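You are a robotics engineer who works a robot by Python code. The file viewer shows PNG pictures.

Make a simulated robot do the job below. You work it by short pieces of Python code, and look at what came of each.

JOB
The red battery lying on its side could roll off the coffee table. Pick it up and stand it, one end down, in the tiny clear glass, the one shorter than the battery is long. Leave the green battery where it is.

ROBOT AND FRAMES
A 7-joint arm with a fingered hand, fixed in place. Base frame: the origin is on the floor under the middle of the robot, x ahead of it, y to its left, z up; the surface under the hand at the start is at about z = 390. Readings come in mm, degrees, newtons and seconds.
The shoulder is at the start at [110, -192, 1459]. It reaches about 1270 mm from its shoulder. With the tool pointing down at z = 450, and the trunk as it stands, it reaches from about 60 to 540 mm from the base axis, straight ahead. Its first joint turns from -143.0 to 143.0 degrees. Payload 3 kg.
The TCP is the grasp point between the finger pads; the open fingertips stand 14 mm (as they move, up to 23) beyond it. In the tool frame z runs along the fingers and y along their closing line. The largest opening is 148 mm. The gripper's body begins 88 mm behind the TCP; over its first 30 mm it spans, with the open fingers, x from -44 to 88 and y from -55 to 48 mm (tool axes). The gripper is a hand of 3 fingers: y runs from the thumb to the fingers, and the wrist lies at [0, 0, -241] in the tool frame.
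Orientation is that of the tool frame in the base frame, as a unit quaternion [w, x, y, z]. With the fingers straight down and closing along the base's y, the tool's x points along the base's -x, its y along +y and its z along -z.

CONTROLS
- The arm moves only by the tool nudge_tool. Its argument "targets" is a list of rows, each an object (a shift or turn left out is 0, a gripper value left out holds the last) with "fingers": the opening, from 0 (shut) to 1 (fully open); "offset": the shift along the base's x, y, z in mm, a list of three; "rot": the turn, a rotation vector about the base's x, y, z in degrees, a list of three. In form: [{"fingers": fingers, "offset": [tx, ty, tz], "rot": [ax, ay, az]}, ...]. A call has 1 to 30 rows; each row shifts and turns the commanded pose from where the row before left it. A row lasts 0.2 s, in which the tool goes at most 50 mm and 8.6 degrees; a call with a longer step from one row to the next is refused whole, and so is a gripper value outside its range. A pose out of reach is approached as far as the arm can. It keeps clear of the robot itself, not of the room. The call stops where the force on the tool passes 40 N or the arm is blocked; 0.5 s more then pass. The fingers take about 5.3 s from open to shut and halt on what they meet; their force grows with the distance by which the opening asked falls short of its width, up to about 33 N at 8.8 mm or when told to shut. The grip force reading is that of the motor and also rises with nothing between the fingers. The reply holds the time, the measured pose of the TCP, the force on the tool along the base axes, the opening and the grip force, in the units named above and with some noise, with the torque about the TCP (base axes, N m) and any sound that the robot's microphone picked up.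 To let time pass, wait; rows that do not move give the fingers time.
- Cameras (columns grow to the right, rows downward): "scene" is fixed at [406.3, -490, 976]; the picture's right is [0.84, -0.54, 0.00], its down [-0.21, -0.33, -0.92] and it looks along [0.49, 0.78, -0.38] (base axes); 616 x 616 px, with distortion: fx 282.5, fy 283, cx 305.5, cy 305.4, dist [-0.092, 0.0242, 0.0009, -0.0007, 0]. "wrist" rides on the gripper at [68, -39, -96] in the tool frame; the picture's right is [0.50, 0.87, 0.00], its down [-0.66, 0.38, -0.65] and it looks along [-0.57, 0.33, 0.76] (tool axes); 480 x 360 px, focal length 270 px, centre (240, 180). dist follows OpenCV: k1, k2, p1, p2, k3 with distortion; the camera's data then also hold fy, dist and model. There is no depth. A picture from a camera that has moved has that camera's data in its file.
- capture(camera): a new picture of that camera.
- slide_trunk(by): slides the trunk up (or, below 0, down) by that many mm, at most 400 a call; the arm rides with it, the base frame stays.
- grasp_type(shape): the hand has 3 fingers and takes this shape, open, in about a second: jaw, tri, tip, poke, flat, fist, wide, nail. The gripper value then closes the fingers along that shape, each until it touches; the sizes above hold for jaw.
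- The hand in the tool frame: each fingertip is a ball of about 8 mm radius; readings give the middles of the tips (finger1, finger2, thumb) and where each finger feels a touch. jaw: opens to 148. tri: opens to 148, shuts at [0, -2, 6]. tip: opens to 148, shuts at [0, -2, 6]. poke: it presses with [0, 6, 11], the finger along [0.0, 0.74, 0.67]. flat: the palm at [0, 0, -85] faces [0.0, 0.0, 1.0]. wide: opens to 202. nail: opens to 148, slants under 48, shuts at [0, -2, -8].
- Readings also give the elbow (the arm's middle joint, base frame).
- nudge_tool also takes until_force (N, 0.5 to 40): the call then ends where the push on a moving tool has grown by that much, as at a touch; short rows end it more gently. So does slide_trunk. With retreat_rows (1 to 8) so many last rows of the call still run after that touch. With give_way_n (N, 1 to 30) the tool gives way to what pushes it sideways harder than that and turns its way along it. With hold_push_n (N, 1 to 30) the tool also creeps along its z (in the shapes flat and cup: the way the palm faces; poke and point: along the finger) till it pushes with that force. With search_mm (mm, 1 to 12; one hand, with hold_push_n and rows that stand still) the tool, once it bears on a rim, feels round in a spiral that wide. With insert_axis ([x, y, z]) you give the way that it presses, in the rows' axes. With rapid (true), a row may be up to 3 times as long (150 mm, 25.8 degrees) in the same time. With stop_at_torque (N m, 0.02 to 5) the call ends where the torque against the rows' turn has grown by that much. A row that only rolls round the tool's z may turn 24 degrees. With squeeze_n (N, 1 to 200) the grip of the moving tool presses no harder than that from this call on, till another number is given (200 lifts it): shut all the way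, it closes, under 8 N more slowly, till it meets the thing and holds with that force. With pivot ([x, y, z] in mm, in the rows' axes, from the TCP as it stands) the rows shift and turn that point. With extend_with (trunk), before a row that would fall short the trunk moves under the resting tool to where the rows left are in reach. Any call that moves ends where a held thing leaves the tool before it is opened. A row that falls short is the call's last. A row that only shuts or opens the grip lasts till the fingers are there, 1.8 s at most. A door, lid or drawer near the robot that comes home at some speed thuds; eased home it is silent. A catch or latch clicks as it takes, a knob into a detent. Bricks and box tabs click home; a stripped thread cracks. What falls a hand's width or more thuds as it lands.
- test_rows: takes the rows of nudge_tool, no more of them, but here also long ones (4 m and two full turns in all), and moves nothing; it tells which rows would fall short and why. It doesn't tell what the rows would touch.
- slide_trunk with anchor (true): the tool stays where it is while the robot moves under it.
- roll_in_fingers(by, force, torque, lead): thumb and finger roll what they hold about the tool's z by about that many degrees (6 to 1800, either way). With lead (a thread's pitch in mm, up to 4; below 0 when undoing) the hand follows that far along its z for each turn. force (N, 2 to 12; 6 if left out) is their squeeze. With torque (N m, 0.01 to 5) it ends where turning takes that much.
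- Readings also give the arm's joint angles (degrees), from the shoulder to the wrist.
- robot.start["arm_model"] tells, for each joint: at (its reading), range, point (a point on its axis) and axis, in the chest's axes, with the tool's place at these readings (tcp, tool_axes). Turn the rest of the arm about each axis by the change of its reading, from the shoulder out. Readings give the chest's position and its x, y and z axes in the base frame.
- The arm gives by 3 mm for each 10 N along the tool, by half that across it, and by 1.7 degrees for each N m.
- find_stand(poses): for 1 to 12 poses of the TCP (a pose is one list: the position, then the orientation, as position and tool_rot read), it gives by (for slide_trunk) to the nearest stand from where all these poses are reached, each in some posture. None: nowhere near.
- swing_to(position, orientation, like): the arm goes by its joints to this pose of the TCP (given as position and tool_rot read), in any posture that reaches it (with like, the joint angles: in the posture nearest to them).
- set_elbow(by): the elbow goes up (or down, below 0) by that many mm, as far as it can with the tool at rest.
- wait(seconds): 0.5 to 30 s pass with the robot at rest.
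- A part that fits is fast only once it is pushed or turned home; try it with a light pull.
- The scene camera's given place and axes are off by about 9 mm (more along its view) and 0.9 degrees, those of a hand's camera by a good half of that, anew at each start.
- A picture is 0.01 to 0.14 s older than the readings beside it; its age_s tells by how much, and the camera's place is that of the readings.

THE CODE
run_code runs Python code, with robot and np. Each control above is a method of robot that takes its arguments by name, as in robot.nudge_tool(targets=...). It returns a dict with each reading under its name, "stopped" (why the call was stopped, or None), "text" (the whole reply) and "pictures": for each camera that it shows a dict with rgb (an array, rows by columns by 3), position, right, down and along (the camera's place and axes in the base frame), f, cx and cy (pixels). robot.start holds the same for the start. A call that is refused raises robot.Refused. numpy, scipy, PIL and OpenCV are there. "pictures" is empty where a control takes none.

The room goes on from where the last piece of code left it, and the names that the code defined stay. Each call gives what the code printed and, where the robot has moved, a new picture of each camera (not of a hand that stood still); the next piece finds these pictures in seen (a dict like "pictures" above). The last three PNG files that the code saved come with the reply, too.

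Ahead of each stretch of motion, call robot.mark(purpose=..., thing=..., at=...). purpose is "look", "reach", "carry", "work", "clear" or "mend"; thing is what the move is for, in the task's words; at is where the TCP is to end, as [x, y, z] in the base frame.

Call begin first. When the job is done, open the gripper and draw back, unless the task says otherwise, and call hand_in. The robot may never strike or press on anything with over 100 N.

Request:
begin()

```text
The code runs in /workdir/runs/start0.
t: 0.0
position: [584.8, 294.4, 733.7]
tool_rot: [-0.001, 0.001, 1.0, 0.0]
force: [-1.4, 0.4, 0.6]
wrist_torque: [-0.01, 0.0, -0.02]
opening: 147.8
grip_force: 0.0
shape: jaw
fingertips: [[71.1, 41.6, 7.3], [-71.0, 40.7, 5.0], [0.4, -81.3, 5.9]]
joint angles: [-46.4, 12.5, 0.7, 20.0, 1.2, -39.1, -43.8]
elbow: [403.5, 106.6, 986.4]
trunk travel left (down, up): [-577.0, 313.0]
chest position: [1.3, -0.4, 1374.7]
chest axes: [[1.0, 0.0, -0.0013], [0.0, 1.0, 0.0], [0.0013, 0.0, 1.0]]
at 0 s; pictures: scene, wrist
```

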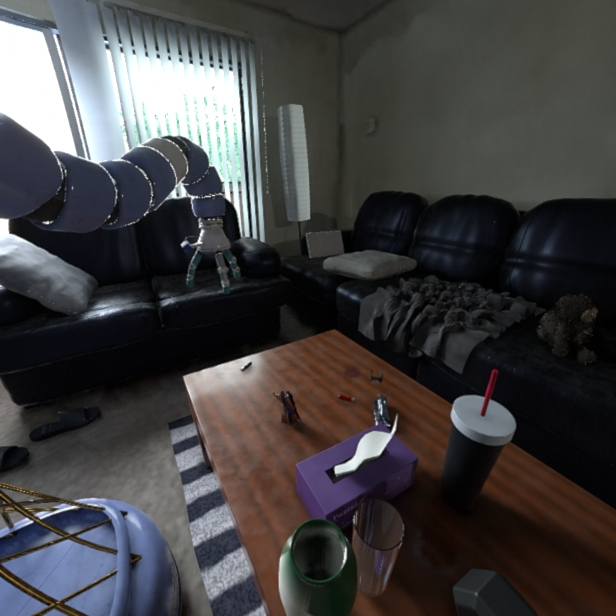

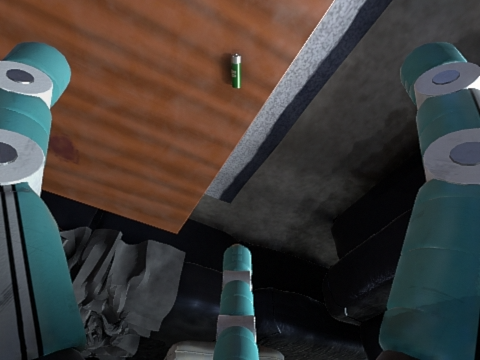

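```python
from PIL import Image
import cv2
print(robot.start.keys())
P=robot.start['pictures']
for k,v in P.items():
    print(k,{a:b for a,b in v.items() if a!='rgb'})
s=P['scene']['rgb']
Image.fromarray(s[320:470,220:440]).resize((1320,900),Image.LANCZOS).save('a.png')
Image.fromarray(s).resize((1232,1232),Image.LANCZOS).save('b.png')
print(robot.start['arm_model'])
```

```text
dict_keys(['stopped', 'text', 't', 'position', 'tool_rot', 'force', 'wrist_torque', 'opening', 'grip_force', 'shape', 'fingertips', 'joint angles', 'elbow', 'trunk travel left (down, up)', 'chest position', 'chest axes', 'pictures', 'arm_model'])
scene {'position': array([ 406.3, -490. ,  976. ]), 'right': array([ 0.8442, -0.5361,  0.    ]), 'down': array([-0.2064, -0.325 , -0.9229]), 'along': array([ 0.4948,  0.7791, -0.3849]), 'f': 282.5, 'cx': 305.5, 'cy': 305.4, 'fy': 283.0, 'dist': array([-0.092 ,  0.0242,  0.0009, -0.0007,  0.    ]), 'model': 'radial', 'age_s': 0.098}
wrist {'position': array([516.4, 254.6, 828.9]), 'right': array([-5.001e-01,  8.660e-01, -2.000e-04]), 'down': array([0.655 , 0.3785, 0.6539]), 'along': array([ 0.5664,  0.3269, -0.7566]), 'f': 270.4, 'cx': 240.0, 'cy': 180.0, 'age_s': 0.024}
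{'at': [-46.44, 12.47, 0.68, 20.01, 1.22, -39.14, -43.76], 'range': [[-141.0, 141.0], [-24.0, 37.0], [-36.0, 36.0], [-17.0, 37.0], [-164.0, 164.0], [-39.0, 39.0], [-172.0, 172.0]], 'point': [[108.1, -192.0, 85.2], [143.3, -155.3, -149.5], [210.8, -85.9, -275.8], [402.6, 106.9, -388.6], [451.5, 157.9, -351.9], [581.9, 293.7, -398.2], [582.0, 293.7, -458.2]], 'axis': [[0.0013, 0.0, -1.0], [2.174, -2.0673, 0.0029], [-1.0932, -1.1513, -1.2162], [2.858, -2.7974, 0.0791], [0.6139, 0.6402, 0.4618], [2.1645, -2.0773, 0.0026], [0.0018, 0.0006, -1.0]], 'slides': [False, False, False, False, False, False, False], 'tcp': [582.3, 293.8, -638.9], 'tool_axes': [[-1.0, 0.0011, -0.0018], [0.0011, 1.0, 0.0006], [0.0018, 0.0006, -1.0]]}
at 0 s; pictures: a.png, b.png
```

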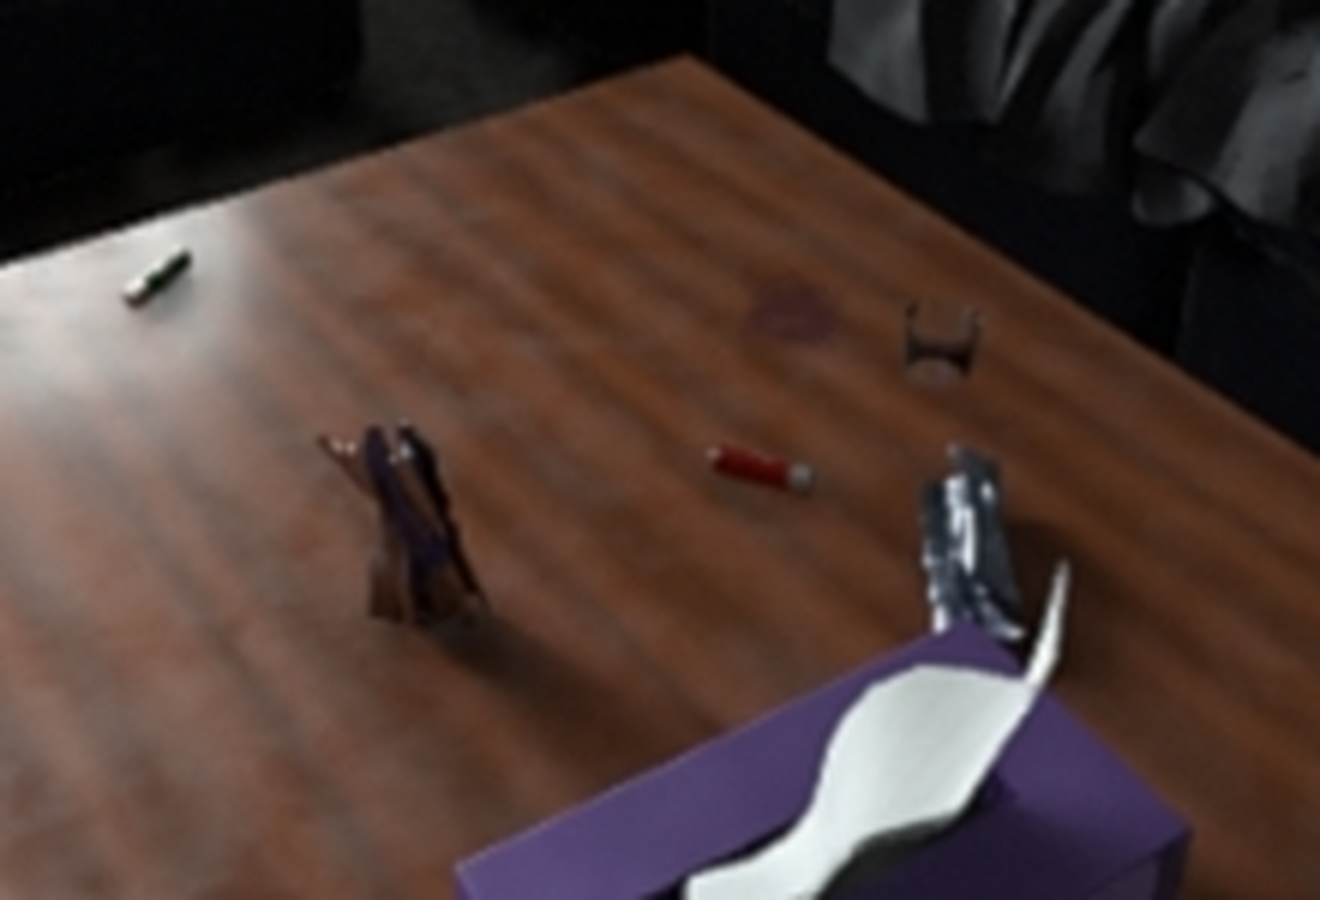

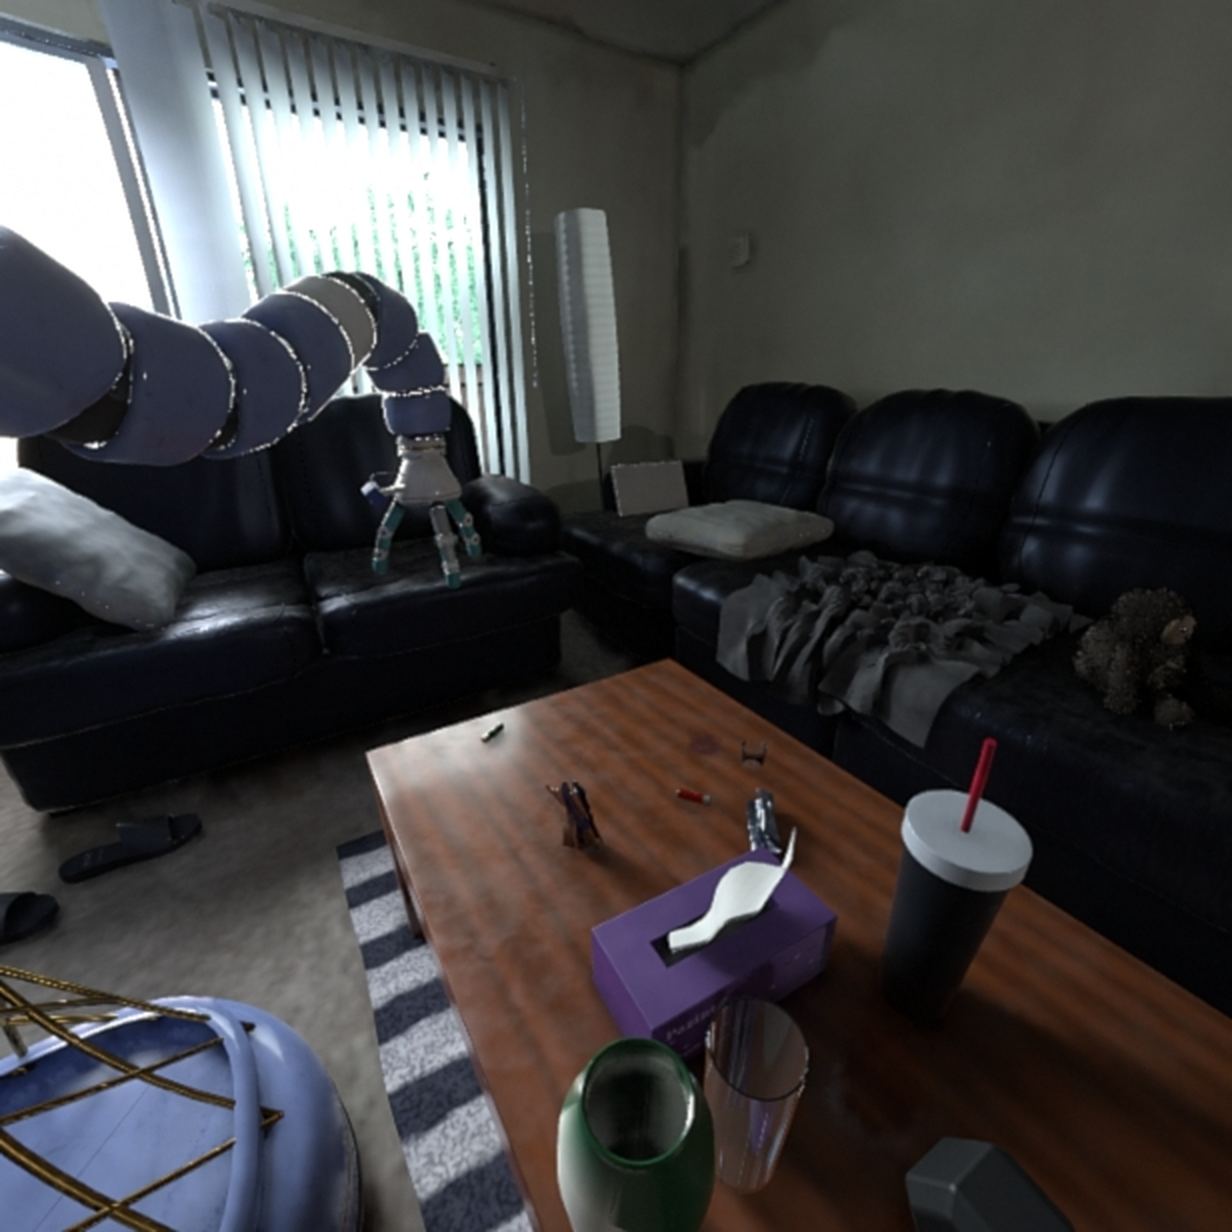

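```python
from scipy.spatial.transform import Rotation as Ro
def ray(c,u,v):
    if 'dist' in c:
        K=np.array([[c['f'],0,c['cx']],[0,c.get('fy',c['f']),c['cy']],[0,0,1]])
        x,y=cv2.undistortPoints(np.array([[[u,v]]],float),K,np.array(c['dist']))[0,0]
    else:
        x,y=(u-c['cx'])/c['f'],(v-c['cy'])/c['f']
    d=np.array(c['along'])+x*np.array(c['right'])+y*np.array(c['down'])
    return np.array(c['position']),d/np.linalg.norm(d)
def onz(c,u,v,z):
    o,d=ray(c,u,v); return o+d*(z-o[2])/d[2]
def proj(c,p):
    q=np.array(p,float)-c['position']; q=np.array([q@c['right'],q@c['down'],q@c['along']])
    K=np.array([[c['f'],0,c['cx']],[0,c.get('fy',c['f']),c['cy']],[0,0,1]])
    return cv2.projectPoints(q[None],np.zeros(3),np.zeros(3),K,np.array(c.get('dist',np.zeros(5)),float))[0][0,0]
def tri(rays):
    A=np.zeros((3,3));b=np.zeros(3)
    for o,d in rays:
        M=np.eye(3)-np.outer(d,d);A+=M;b+=M@o
    p=np.linalg.solve(A,b)
    return p,[np.linalg.norm(np.cross(p-o,d)) for o,d in rays]
def avg(cam,n=8):
    L=[robot.capture(camera=cam)['pictures'][cam] for i in range(n)]
    c=dict(L[-1]); c['rgb']=np.mean([l['rgb'].astype(float) for l in L],0).round().astype(np.uint8); return c
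def crop(c,x0,y0,x1,y1,k,name,gam=1.0):
    im=c['rgb'][y0:y1,x0:x1]
    im=(255*(im/255.)**gam).astype(np.uint8)
    Image.fromarray(im).resize(((x1-x0)*k,(y1-y0)*k),Image.BICUBIC).save(name)
S0=avg('scene');W0=avg('wrist')
crop(S0,325,355,405,435,14,'a.png',0.7)
crop(S0,230,350,262,382,25,'b.png',0.8)
crop(W0,210,40,260,100,14,'c.png',0.8)
print('red',onz(S0,338.5,396,397),onz(S0,354,399,397))
print('glass',onz(S0,376,381.5,390))
print('green',onz(S0,241,369,397),onz(S0,251,362.5,397),onz(W0,236,54,397),onz(W0,236,88,397))
print('corner',onz(S0,334,328.5,390),onz(W0,178,234,390),tri([ray(S0,334,328.5),ray(W0,178,234)]))
print(tri([ray(S0,246,366),ray(W0,236,71)]))
for n,uv in dict(fig=(290,422),car0=(381,400),car1=(383,428),tc=(183,376),cup=(457,503)).items(): print(n,onz(S0,*uv,390))
```

```text
red [853.51369135  27.50205332 397.        ] [884.09290375  -8.40528871 397.        ]
glass [1007.03198452   21.55779989  390.        ]
green [653.55933364 317.92258119 397.        ] [698.72715699 336.81892203 397.        ] [625.7011377  310.64462756 397.        ] [671.21122808 336.34558335 397.        ]
corner [1123.29531668  399.00553592  390.        ] [1085.64918466  397.58147864  390.        ] (array([1121.88785843,  405.37803282,  376.44542816]), [np.float64(11.401092113785323), np.float64(11.401092113785456)])
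(array([660.93614832, 321.8768232 , 397.37377859]), [np.float64(13.028425263537144), np.float64(13.028425263536944)])
fig [681.25284833  21.73832958 390.        ]
car0 [955.22065958 -51.15365242 390.        ]
car1 [ 879.09518941 -132.46290984  390.        ]
tc [470.92600358 392.66651991 390.        ]
cup [ 857.43969811 -363.71267466  390.        ]
at 0 s; pictures: a.png, b.png, c.png
```

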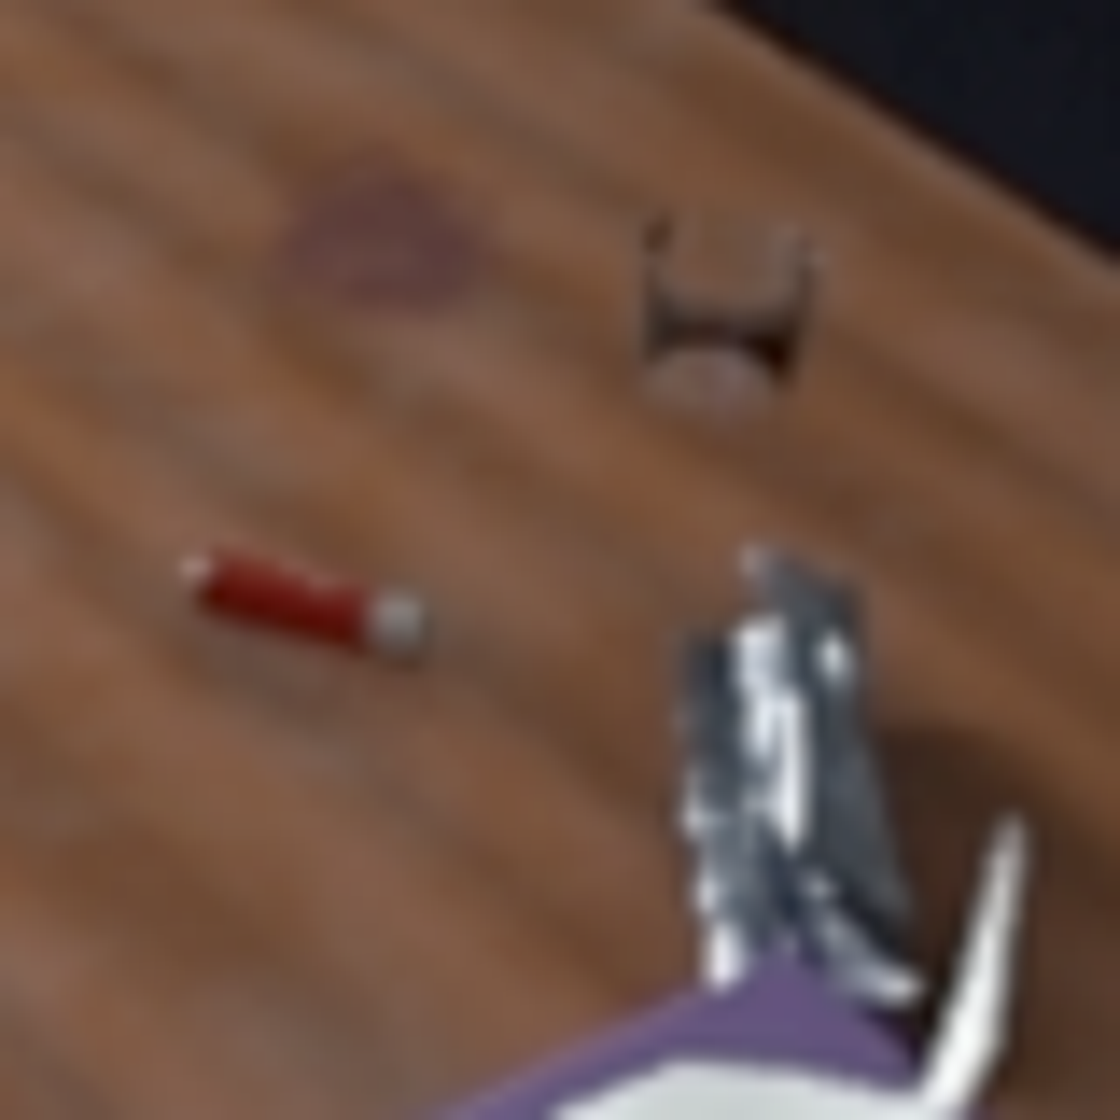

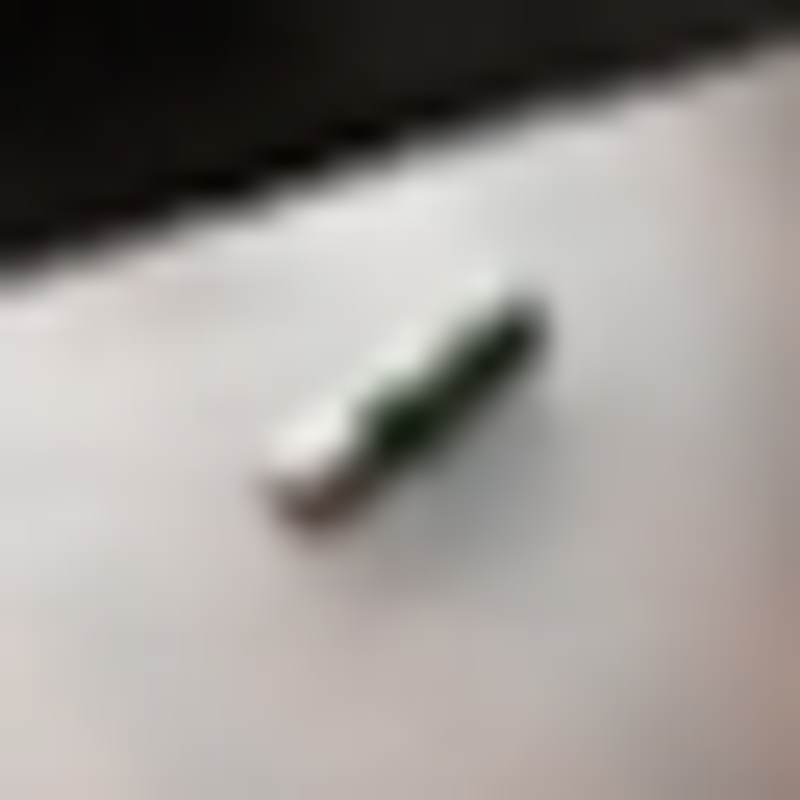

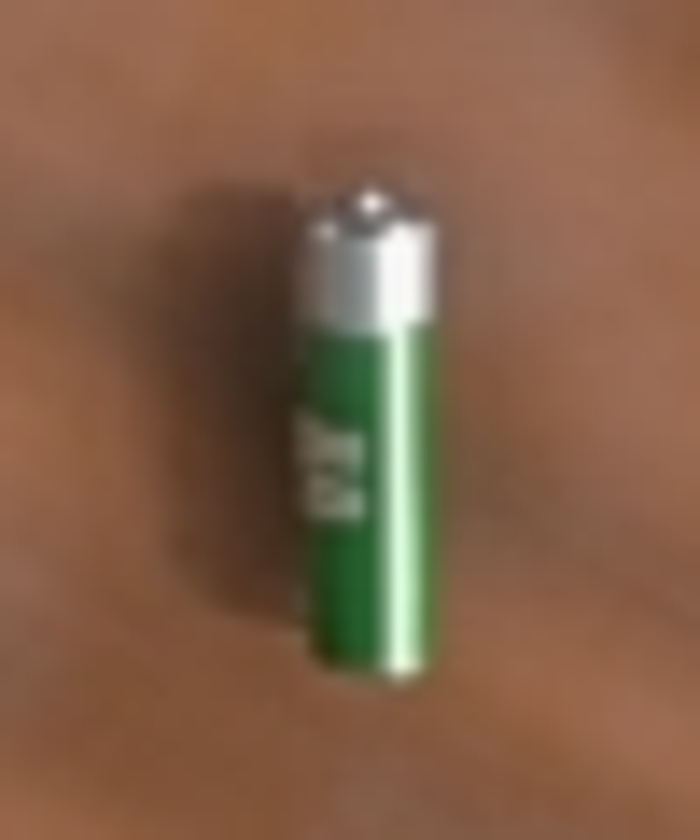

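```python
np.set_printoptions(precision=2,suppress=True)
def q_of(R): 
    x,y,z,w=Ro.from_matrix(R).as_quat(); return [float(w),float(x),float(y),float(z)]
def R_of(q): return Ro.from_quat([q[1],q[2],q[3],q[0]]).as_matrix()
dn=np.array([0,0,-1.])
def Rpick(a,th,k=0):
    # a: horizontal direction to the free end; third finger on top. k: which finger is the third (0 thumb)
    a=np.array(a,float);a/=np.linalg.norm(a);t=np.radians(th)
    z=np.cos(t)*dn+np.sin(t)*a; y=-(np.cos(t)*a-np.sin(t)*dn); x=np.cross(y,z)
    return np.c_[x,y,z]@Ro.from_euler('z',120*k,degrees=True).as_matrix()
for name,a,p in (('flat down',(-.65,.76,0),(870,0,415)),('plus down',(.65,-.76,0),(850,20,415))):
  for th in (35,45,55):
    for k in (0,1,-1):
        r=robot.find_stand(poses=[list(p)+q_of(Rpick(a,th,k))])
        print(name,th,k,r['text'][:200].replace('\n',' | '))
for az in (-50,-20,10,40,130):
    h=np.array([np.cos(np.radians(az)),np.sin(np.radians(az)),0])
    r=robot.find_stand(poses=[[995,20,440]+q_of(Rpick(-h,-40))]);print(az,r['text'][:200])
crop(S0,165,200,265,310,10,'a.png',0.6)
```

```text
flat down 35 0 by: None
flat down 35 1 by: None
flat down 35 -1 by: None
flat down 45 0 by: None
flat down 45 1 by: None
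flat down 45 -1 by: None
flat down 55 0 by: None
flat down 55 1 by: None
flat down 55 -1 by: None
plus down 35 0 by: -500.0
plus down 35 1 by: -500.0
plus down 35 -1 by: -500.0
plus down 45 0 by: -500.0
plus down 45 1 by: -500.0
plus down 45 -1 by: -500.0
plus down 55 0 by: -500.0
plus down 55 1 by: -500.0
plus down 55 -1 by: -500.0
-50 by: None
-20 by: -500.0
10 by: -500.0
40 by: -500.0
130 by: None
at 0 s; pictures: scene, wrist, a.png
```

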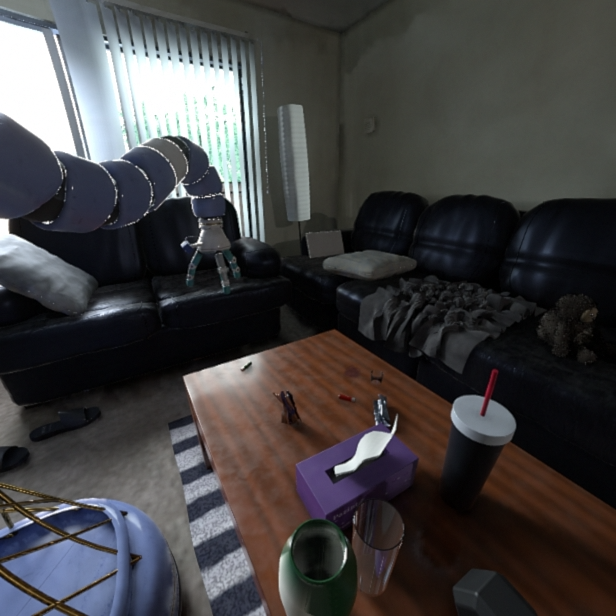

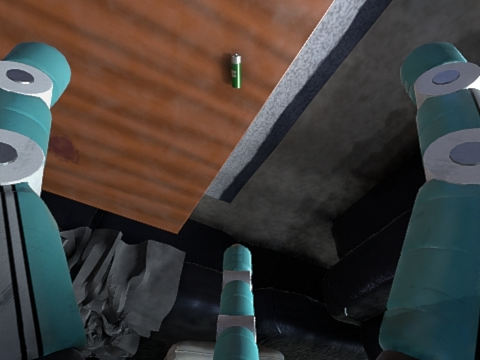

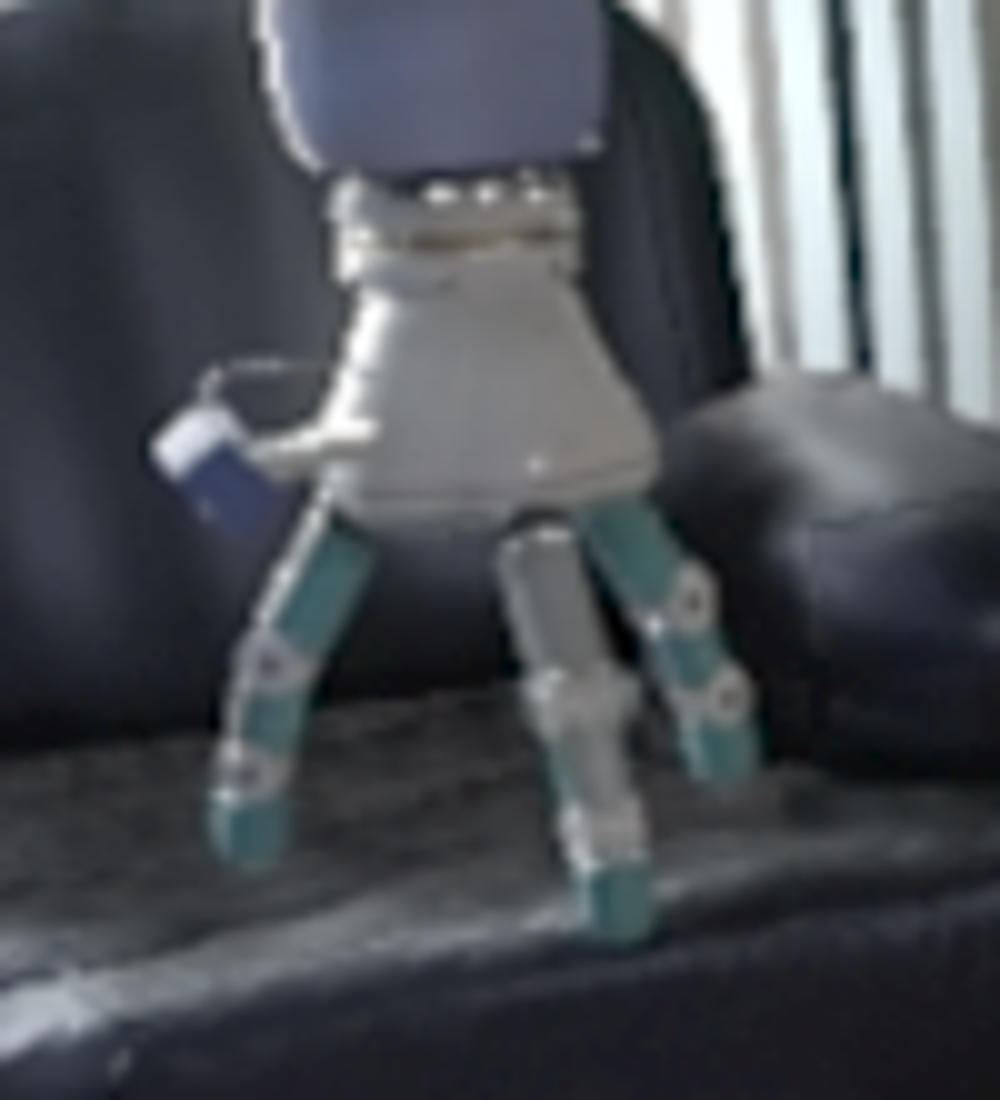

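```python
for th in (-20,-10,0,10,20,30):
    r=robot.find_stand(poses=[[865,0,407]+q_of(Rpick((-.65,.76,0),th,0))]);print('flat',th,r['text'])
for b in (0,10,20,25,30,35,45,60,75,90):
  out=[]
  for az in (-50,-35,-20,-5,10,25,40):
    h=np.array([np.cos(np.radians(az)),np.sin(np.radians(az)),0])
    r=robot.find_stand(poses=[[990,20,440]+q_of(Rpick(-h,-b))]);out.append(r['by'])
  print(b,out)
# camera checks on the fingertips
st=robot.start;R0=R_of(st['tool_rot']);p0=np.array(st['position'])
for t in st['fingertips']:
    w=p0+R0@t;print(w,proj(S0,w),proj(W0,w))
```

```text
flat -20 by: -500.0
flat -10 by: -500.0
flat 0 by: -500.0
flat 10 by: -500.0
flat 20 by: -500.0
flat 30 by: None
0 [None, None, None, None, None, None, None]
10 [None, None, None, None, None, None, None]
20 [None, -500.0, -500.0, -500.0, -500.0, -500.0, -500.0]
25 [None, -500.0, -500.0, -500.0, -500.0, -500.0, -500.0]
30 [None, -500.0, -500.0, -500.0, -500.0, -500.0, -500.0]
35 [None, -500.0, -500.0, -500.0, -500.0, -500.0, -500.0]
45 [None, -500.0, -500.0, -500.0, -500.0, -500.0, -500.0]
60 [None, -500.0, -500.0, -500.0, -500.0, -500.0, -500.0]
75 [None, -500.0, -500.0, -500.0, -500.0, -500.0, -500.0]
90 [None, -500.0, -500.0, -500.0, -500.0, -500.0, -500.0]
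[513.77 336.14 726.54] [182.14 284.24] [429.61  80.41]
[655.87 334.96 728.56] [230.1  275.66] [239.79 263.81]
[584.23 213.1  727.8 ] [218.65 291.55] [53.66 80.24]
at 0 s; pictures: scene, wrist
```

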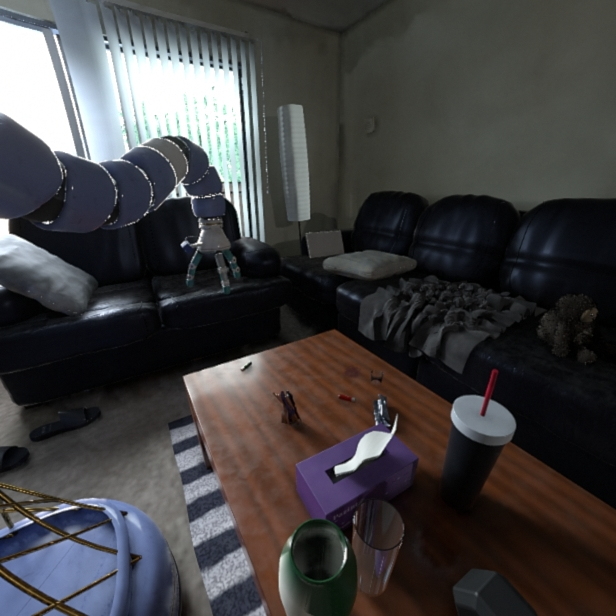

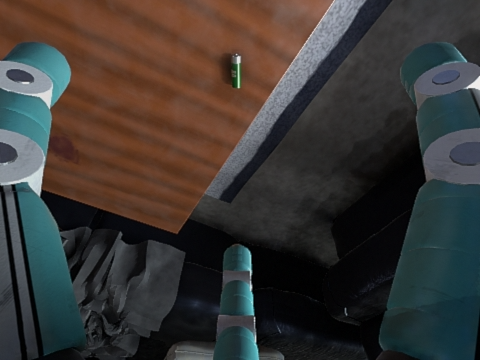

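```python
from scipy.optimize import least_squares
L=79.55
def fk(q,trunk=0):
    # local frame: z along the chain; returns points, tcp, R in base frame
    p=np.array([109.5,-192.4,1459.9+trunk]);R=np.diag([1.,-1,-1]);pts=[p.copy()]
    def rot(ax,a):
        nonlocal R; R=R@Ro.from_euler(ax,a,degrees=True).as_matrix()
    def go(l):
        nonlocal p; p=p+R[:,2]*l; pts.append(p.copy())
    rot('z',q[0]);go(84.7)
    for i in range(3): rot('y',q[1]);go(L)
    for i in range(2): rot('x',-q[2]);go(L)
    for i in range(4): rot('y',q[3]);go(L)
    rot('z',q[4]);go(68)
    for i in range(3): rot('y',q[5]);go(L if i<2 else 60)
    rot('z',q[6]);go(90);go(90.7)
    return np.array(pts),p,R@RT
RT=np.eye(3)
q0=np.array(st['joint angles'])
pts,p,R=fk(q0);print(pts,p,R,R0,sep='\n')
RT=R.T@R0;print(Ro.from_matrix(RT).as_rotvec(degrees=True))
```

```text
[[ 109.5  -192.4  1459.9 ]
 [ 109.5  -192.4  1375.2 ]
 [ 121.37 -179.93 1297.54]
 [ 144.56 -155.59 1225.44]
 [ 177.95 -120.52 1162.33]
 [ 212.05  -86.12 1099.22]
 [ 246.85  -52.4  1036.13]
 [ 294.43   -5.08  993.4 ]
 [ 349.06   50.12  976.2 ]
 [ 404.14  106.56  986.59]
 [ 453.05  157.43 1023.33]
 [ 494.85  200.91 1054.73]
 [ 548.89  257.05 1038.74]
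 [ 583.87  293.32  977.18]
 [ 584.05  293.44  917.18]
 [ 584.32  293.62  827.18]
 [ 584.6   293.8   736.48]]
[584.6  293.8  736.48]
[[ 0.  1.  0.]
 [ 1. -0.  0.]
 [ 0.  0. -1.]]
[[-1.  0. -0.]
 [ 0.  1.  0.]
 [ 0. -0. -1.]]
[  0.32   0.14 -89.98]
at 0 s; pictures: none, as the robot has not moved
```

```python
RT=Ro.from_euler('z',-90,degrees=True).as_matrix()
rng=np.array(st['arm_model']['range'])
def ik(p,R,qi,trunk,w=0.02):
    def f(q):
        _,pp,RR=fk(q,trunk)
        return np.r_[pp-p,300*Ro.from_matrix(RR@R.T).as_rotvec(),w*(q-qi)*np.array([1,3,2,4,1,3,1])]
    r=least_squares(f,np.clip(qi,rng[:,0]+.01,rng[:,1]-.01),bounds=(rng[:,0]-.2,rng[:,1]+.2))
    return r.x,np.linalg.norm(r.fun[:6])
def hd(az): return np.array([np.cos(np.radians(az)),np.sin(np.radians(az)),0])
for tr in (-300,-350,-400,-450,-500):
    for nm,p,R in (('pick45',[845,25,410],Rpick(hd(-49),45)),('pick55',[845,25,410],Rpick(hd(-49),55)),('place',[990,20,440],Rpick(-hd(0),-40))):
        best=None
        for j5 in (-60,0,60):
          for j7 in (-120,0,120):
            q,e=ik(np.array(p,float),R,np.array([-20,20,0,10,j5,-20,j7.real],float),tr)
            if best is None or e<best[1]-.05:best=(q,e)
        q,e=best;pts=fk(q,tr)[0]
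        print(tr,nm,q.round(0),round(e,1),[tuple(int(v) for v in pts[i]) for i in (7,9,11,13)])
print([onz(S0,290,422,390)], [ (z,onz(S0,285,391,z)) for z in (460,480,500)])
```

```text
-300 pick45 [-27.  16.  -5.  10. -52. -27. -91.] 0.0 [(361, -24, 724), (481, 65, 673), (601, 149, 661), (733, 153, 580)]
-300 pick55 [-34.  17.  -2.   6. -60. -27. -79.] 0.0 [(360, -4, 733), (473, 86, 668), (585, 175, 631), (715, 173, 548)]
-300 place [-11.  16.  -4.  10. -20. -17.  23.] 0.0 [(411, -102, 737), (555, -51, 694), (696, -6, 692), (835, 19, 624)]
-350 pick45 [-26.  15.  -7.  13. -54. -30. -99.] 0.0 [(350, -25, 668), (473, 67, 632), (594, 150, 646), (733, 153, 580)]
-350 pick55 [-32.  15.  -4.  11. -61. -29. -90.] 0.0 [(343, -13, 667), (459, 83, 618), (575, 174, 612), (715, 173, 548)]
-350 place [ -7.  16.  -8.  12. -23. -20.  19.] 0.0 [(405, -103, 685), (551, -48, 658), (691, -6, 680), (835, 19, 624)]
-400 pick45 [ -25.   15.   -8.   15.  -57.  -31. -105.] 0.0 [(346, -21, 620), (469, 74, 598), (589, 153, 633), (733, 153, 580)]
-400 pick55 [-31.  14.  -6.  13. -63. -30. -98.] 0.0 [(336, -13, 614), (453, 86, 579), (570, 175, 597), (715, 173, 548)]
-400 place [ -5.  16. -10.  14. -25. -23.  16.] 0.0 [(405, -99, 640), (551, -43, 628), (688, -4, 669), (835, 19, 624)]
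-450 pick45 [ -25.   15.   -9.   16.  -59.  -33. -111.] 0.0 [(347, -15, 576), (470, 82, 568), (586, 156, 621), (733, 153, 580)]
-450 pick55 [ -30.   14.   -7.   15.  -65.  -32. -105.] 0.0 [(334, -9, 566), (452, 92, 545), (566, 178, 583), (715, 173, 548)]
-450 place [ -3.  16. -12.  16. -27. -25.  14.] 0.0 [(408, -95, 599), (554, -37, 601), (685, -2, 660), (835, 19, 624)]
-500 pick45 [ -25.   15.  -10.   18.  -61.  -34. -116.] 0.0 [(351, -7, 536), (473, 91, 541), (584, 161, 610), (733, 153, 580)]
-500 pick55 [ -30.   15.   -8.   17.  -67.  -33. -111.] 0.0 [(336, -2, 523), (454, 100, 516), (565, 181, 571), (715, 173, 548)]
-500 place [ -3.  17. -13.  17. -28. -27.  12.] 0.0 [(415, -90, 562), (560, -31, 577), (684, -1, 651), (835, 19, 624)]
[array([681.25,  21.74, 390.  ])] [(460, array([692.98,  67.  , 460.  ])), (480, array([681.87,  45.41, 480.  ])), (500, array([670.76,  23.82, 500.  ]))]
at 0 s; pictures: none, as the robot has not moved
```

```python
for tr in (-150,-200,-250,-280):
    for nm,p,R,qi in (('pick50',[845,25,410],Rpick(hd(-49),50),[-27,16,-5,10,-52,-27,-91]),('place',[1000,20,440],Rpick(-hd(5),-40),[-11,16,-4,10,-20,-17,23]),('place-20',[1000,20,440],Rpick(-hd(-20),-40),[-11,16,-4,10,-20,-17,23])):
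        q,e=ik(np.array(p,float),R,np.array(qi,float),tr);print(tr,nm,q.round(0),round(e,1))
from scipy.spatial.transform import Slerp
def rows_to(p0,R0,p1,R1,n,f0=None,f1=None,via=None,ease=True):
    t=np.linspace(0,1,n+1); s=(0.5*t+0.5*(3*t**2-2*t**3)) if ease else t
    p0=np.array(p0,float);p1=np.array(p1,float)
    if via is None: ps=[p0+(p1-p0)*u for u in s]
    else: ps=[(1-u)**2*p0+2*u*(1-u)*np.array(via,float)+u*u*p1 for u in s]
    rv=Ro.from_matrix(R1@R0.T).as_rotvec(degrees=True);rows=[]
    for i in range(n):
        r={'offset':[float(v) for v in ps[i+1]-ps[i]],'rot':[float(v) for v in rv*(s[i+1]-s[i])]}
        if f1 is not None: r['fingers']=float(f0+(f1-f0)*t[i+1])
        rows.append(r)
    return rows
Rp=Rpick(hd(-49),50)
p1=np.array([770,112,750.])
rows=rows_to(p0,R0,p1,Rp,14,1,0.5)
print(Ro.from_matrix(Rp@R0.T).as_rotvec(degrees=True))
print(robot.test_rows(targets=rows)['text'])
camp=R0.T@(W0['position']-p0);camR=R0.T@np.c_[W0['right'],W0['down'],W0['along']]
def vcam(p,R): 
    A=R@camR;return dict(position=p+R@camp,right=A[:,0],down=A[:,1],along=A[:,2],f=270.4,cx=240,cy=180)
for p in (p1,p1-[0,0,260]):
    c=vcam(p,Rp);print([proj(c,w) for w in ([840,27,397],[872,-8,397],[990,20,410])],[proj(c,p+Rp@np.r_[45*hd(a)[:2],15]) for a in (30,150,-90)])
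```

```text
-150 pick50 [-32.  18.  -2.  -1. -61. -19. -62.] 48.9
-150 place [-15.  20.  -0.  -1. -25.  -5.  32.] 45.1
-150 place-20 [-20.  20.  -1.  -1. -50. -10.  77.] 67.3
-200 pick50 [-32.  19.  -2.  -0. -59. -21. -65.] 24.3
-200 place [-15.  21.  -0.  -1. -21.  -6.  28.] 17.7
-200 place-20 [-20.  21.  -1.  -1. -46. -11.  74.] 42.2
-250 pick50 [-33.  20.  -2.  -0. -58. -23. -67.] 1.7
-250 place [-12.  19.  -2.   4. -16. -11.  20.] 0.0
-250 place-20 [-20.  22.  -1.  -1. -43. -13.  70.] 19.6
-280 pick50 [-31.  17.  -3.   6. -56. -26. -81.] 0.0
-280 place [-10.  18.  -4.   7. -16. -14.  17.] 0.0
-280 place-20 [-21.  23.  -1.  -1. -42. -14.  68.] 7.3
[-47.78 -17.93  38.48]
every row is in reach
fingertips at the last pose, as now bent (base frame): [[701.0, 82.0, 715.0], [808.0, 175.0, 715.0], [807.0, 69.0, 809.0]]
[array([351.83,  95.32]), array([330.73,  77.58]), array([268.54, 107.7 ])] [array([328.31, 114.61]), array([240.33, 215.78]), array([153.21, 114.16])]
[array([242.75,  64.73]), array([213.35,  35.58]), array([140.41,  93.08])] [array([328.31, 114.61]), array([240.33, 215.78]), array([153.21, 114.16])]
at 0 s; pictures: scene, wrist
```

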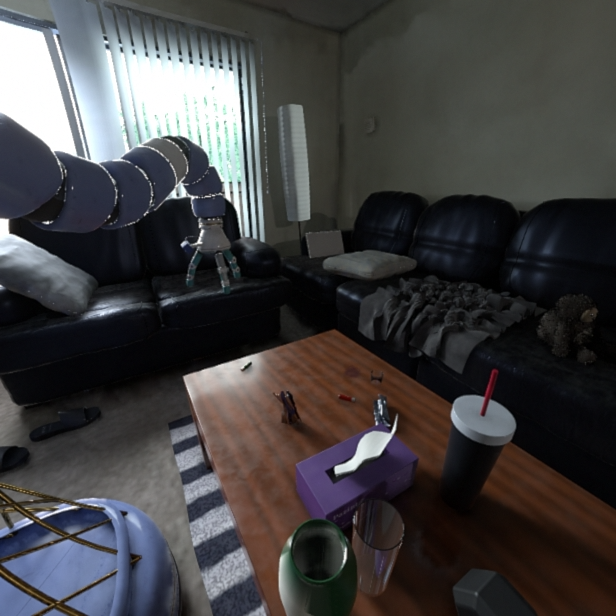

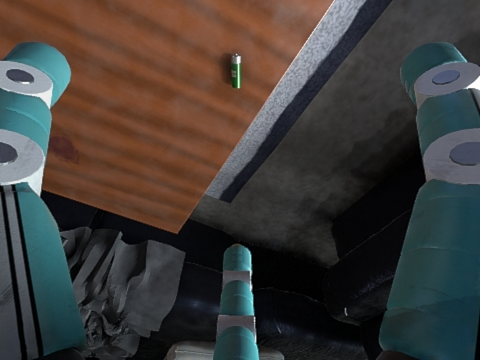

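```python
p1=np.array([790,80,795.])
rows=rows_to(p0,R0,p1,Rp,19,1,0.26)
tt=robot.test_rows(targets=rows)['text'];print(tt)
LOG=[dict(r=st,W=W0,S=S0)]
def snap(r,n=5):
    W=avg('wrist',n);S=avg('scene',n);LOG.append(dict(r=r,W=W,S=S));return W,S
if tt.startswith('every row'):
    robot.mark(purpose='reach',thing='red battery',at=[840,25,412])
    r=robot.nudge_tool(targets=rows);print(r['text'])
    pc,Rc=p1.copy(),Rp.copy()
    W1,S1=snap(r)
    crop(W1,0,0,480,360,3,'a.png',0.8)
```

```text
every row is in reach
fingertips at the last pose, as now bent (base frame): [[721.0, 49.0, 760.0], [828.0, 142.0, 760.0], [826.0, 36.0, 855.0]]
t: 5.0
position: [788.7, 81.1, 795.5]
tool_rot: [0.146, -0.319, 0.849, -0.395]
force: [0.9, -0.1, 0.5]
wrist_torque: [0.01, 0.0, 0.0]
opening: 38.1
grip_force: 0.2
shape: jaw
fingertips: [[22.5, 13.3, 5.7], [-22.7, 13.3, 5.4], [0.4, -26.6, 6.3]]
joint angles: [-85.1, 14.2, 26.9, 7.9, -13.5, -30.0, -89.0]
elbow: [417.3, 114.9, 1026.2]
joints allow a turn about the tool's z of: [270.0, -80.0]
trunk travel left (down, up): [-577.0, 313.0]
chest position: [1.4, -0.4, 1374.5]
chest axes: [[1.0, 0.0, -0.0014], [0.0, 1.0, 0.0], [0.0014, 0.0, 1.0]]
at 5 s; pictures: scene, wrist, a.png
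```

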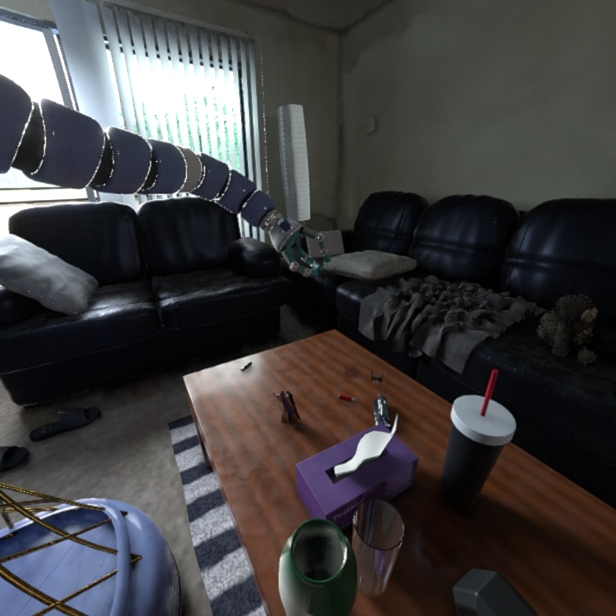

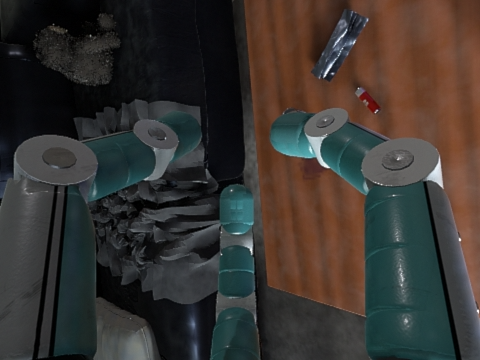

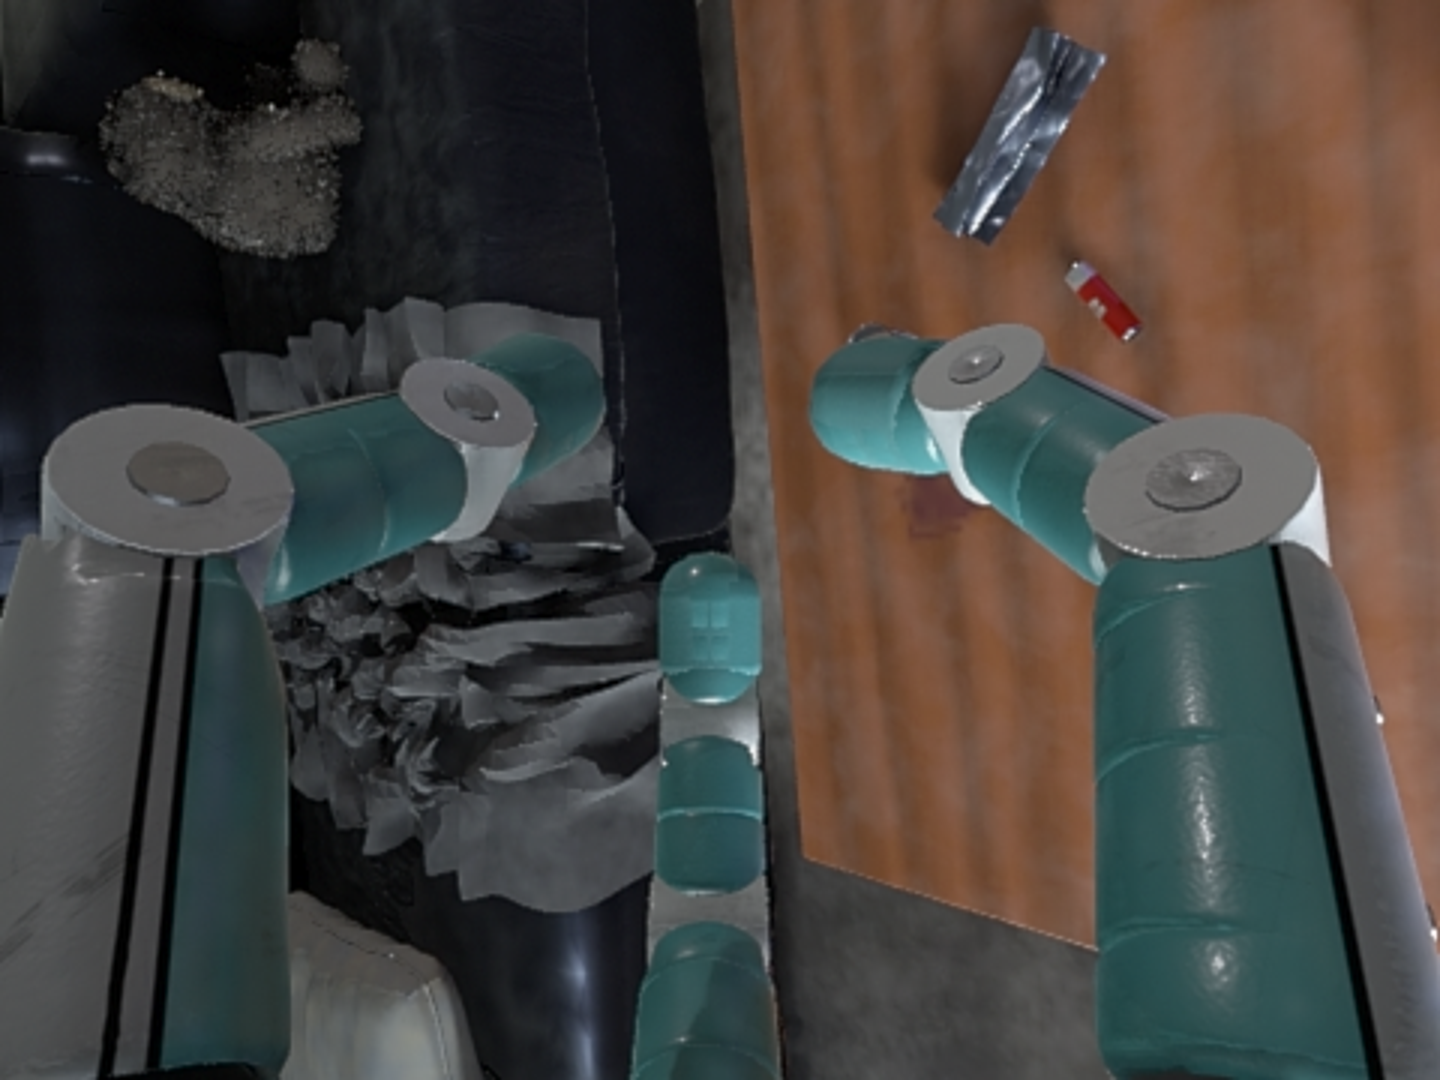

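```python
tc=vcam(np.zeros(3),np.eye(3))
def onplane(c,u,v,n,d):
    o,dd=ray(c,u,v);return o+dd*(d-o@n)/(dd@n)
for t in r['fingertips']:print(proj(tc,t)*3+1)
e1=hd(30);n1=hd(-60);e3=hd(-90);n3=hd(0)
for nm,uv,e,n,d in (('f1 pip',(1194,478),e1,n1,10),('f1 dip',(975,364),e1,n1,9),('f1 tip',(872,400),e1,n1,0),('th pip',(178,472),e3,n3,10),('th dip',(472,400),e3,n3,9),('th tip',(545,392),e3,n3,0)):
    p=onplane(tc,uv[0]/3,uv[1]/3,n,d);print(nm,p@e,p[2])
crop(W1,345,75,395,125,18,'a.png',0.8)
crop(S1,255,205,345,295,11,'b.png',0.55)
print(onz(W1,1076/3,266/3,397),onz(W1,1133/3,334/3,397), onz(W1,803/3,858/3,390))
print(onz(W1,880/3,325/3,424))
print(fk(np.array(r['joint angles']),-310)[0])
```

```text
[877.44 434.19]
[723.23 618.99]
[568.23 426.52]
f1 pip 54.5060276156194 -36.40201951997774
f1 dip 42.119366328871244 -2.7501812357215414
f1 tip 26.80575057340908 14.08379675987642
th pip 59.38125690724774 -39.191102247800856
th dip 40.128971020636136 -10.085359507552596
th tip 31.054859523824813 12.647626686487357
[860.7  -18.45 397.  ] [832.8  24.  397. ] [1095.47  396.76  390.  ]
[971.77  -3.82 424.  ]
[[ 109.5  -192.4  1149.9 ]
 [ 109.5  -192.4  1065.2 ]
 [ 111.17 -172.96  988.08]
 [ 114.4  -135.26  918.1 ]
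 [ 119.    -81.61  859.55]
 [ 158.96  -36.84  807.33]
 [ 225.63  -10.64  772.74]
 [ 292.36   23.33  745.89]
 [ 357.88   64.43  727.27]
 [ 420.95  111.87  717.25]
 [ 480.36  164.76  716.01]
 [ 531.14  209.97  714.95]
 [ 602.54  232.77  688.28]
 [ 666.79  219.36  643.33]
 [ 696.87  184.66  604.73]
 [ 742.01  132.6   546.82]
 [ 787.49   80.14  488.46]]
at 5 s; pictures: a.png, b.png
```

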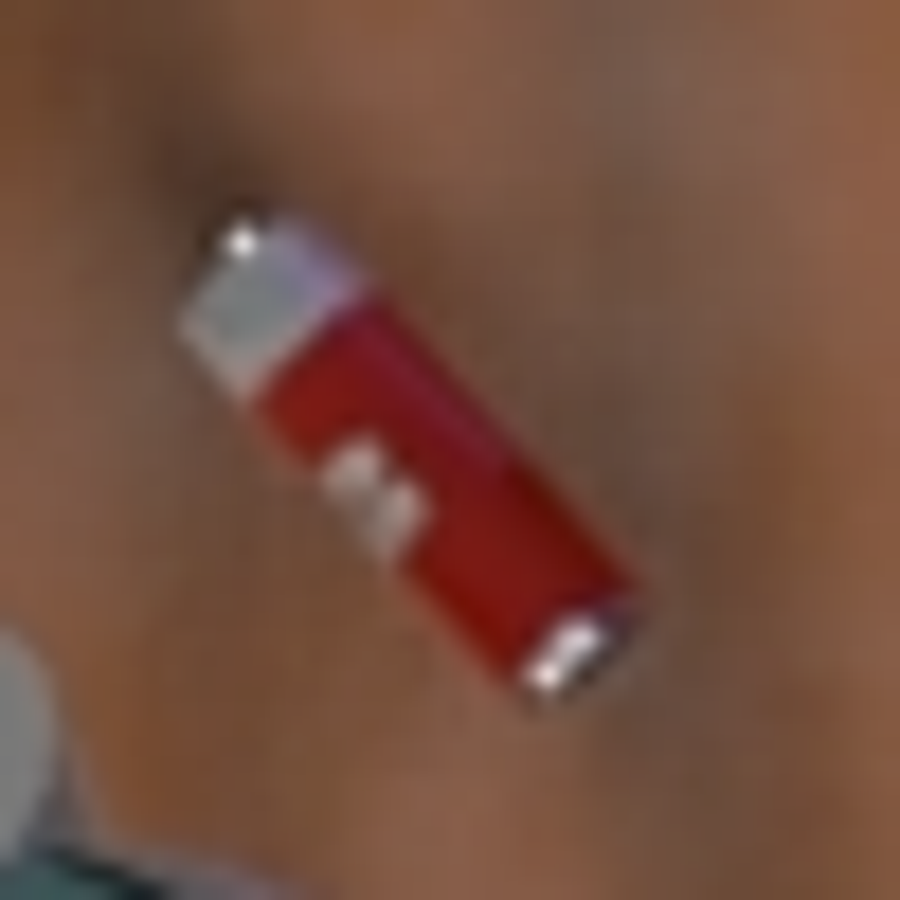

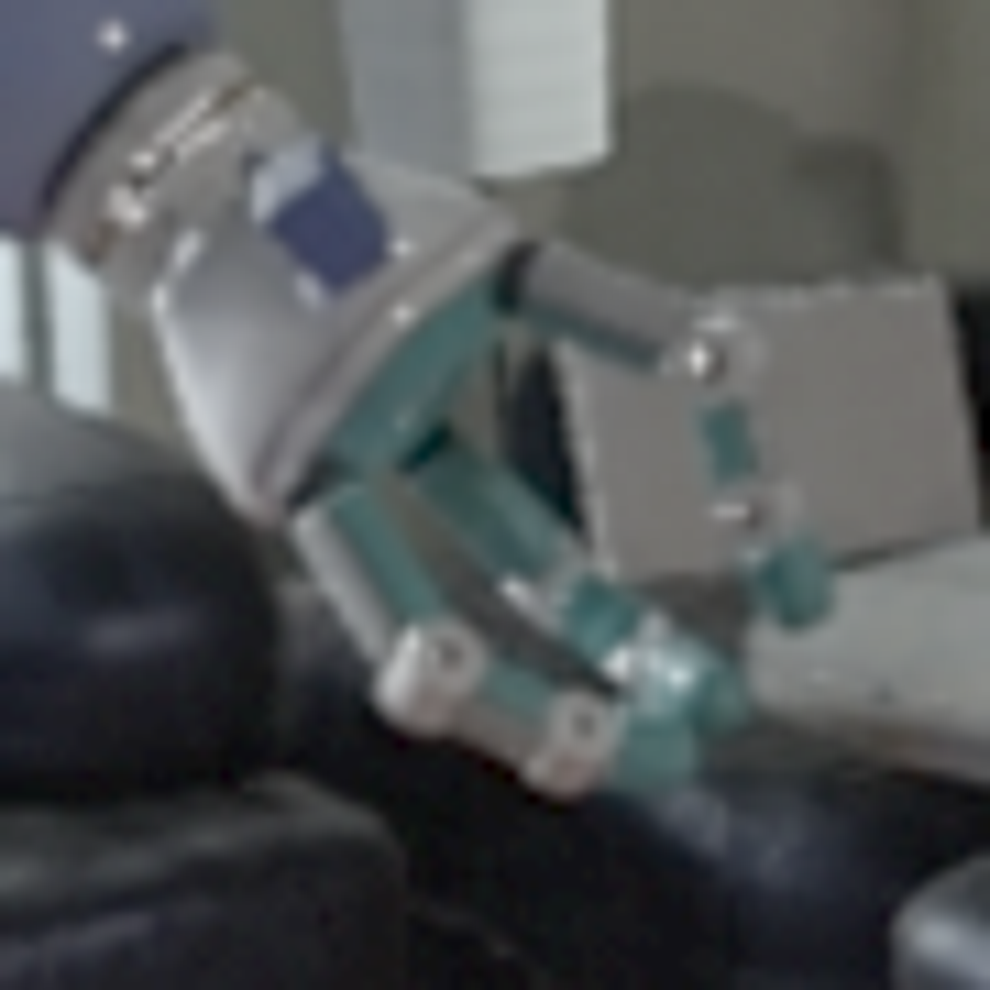

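```python
robot.mark(purpose='reach',thing='red battery',at=[836,20,410])
r=robot.slide_trunk(by=-320);print(r['text'])
pc=pc+[0,0,-320]
W2,S2=snap(r)
crop(W2,0,0,480,360,3,'a.png',0.8)
crop(S2,240,310,420,440,7,'b.png',0.7)
```

```text
t: 9.3
position: [788.6, 80.0, 476.5]
tool_rot: [0.146, -0.319, 0.849, -0.395]
force: [-0.7, 0.1, 0.0]
wrist_torque: [-0.03, -0.01, 0.02]
opening: 38.5
grip_force: 0.0
shape: jaw
fingertips: [[23.6, 14.2, 5.5], [-23.9, 13.8, 6.3], [0.4, -26.6, 6.3]]
joint angles: [-85.0, 14.1, 26.8, 7.9, -13.4, -29.9, -88.9]
elbow: [421.1, 111.1, 707.0]
trunk travel left (down, up): [-257.0, 633.0]
chest position: [2.5, -0.1, 1057.1]
chest axes: [[1.0, 0.0, -0.0014], [0.0, 1.0, 0.0], [0.0014, 0.0, 1.0]]
at 9 s; pictures: scene, wrist, a.png, b.png
```

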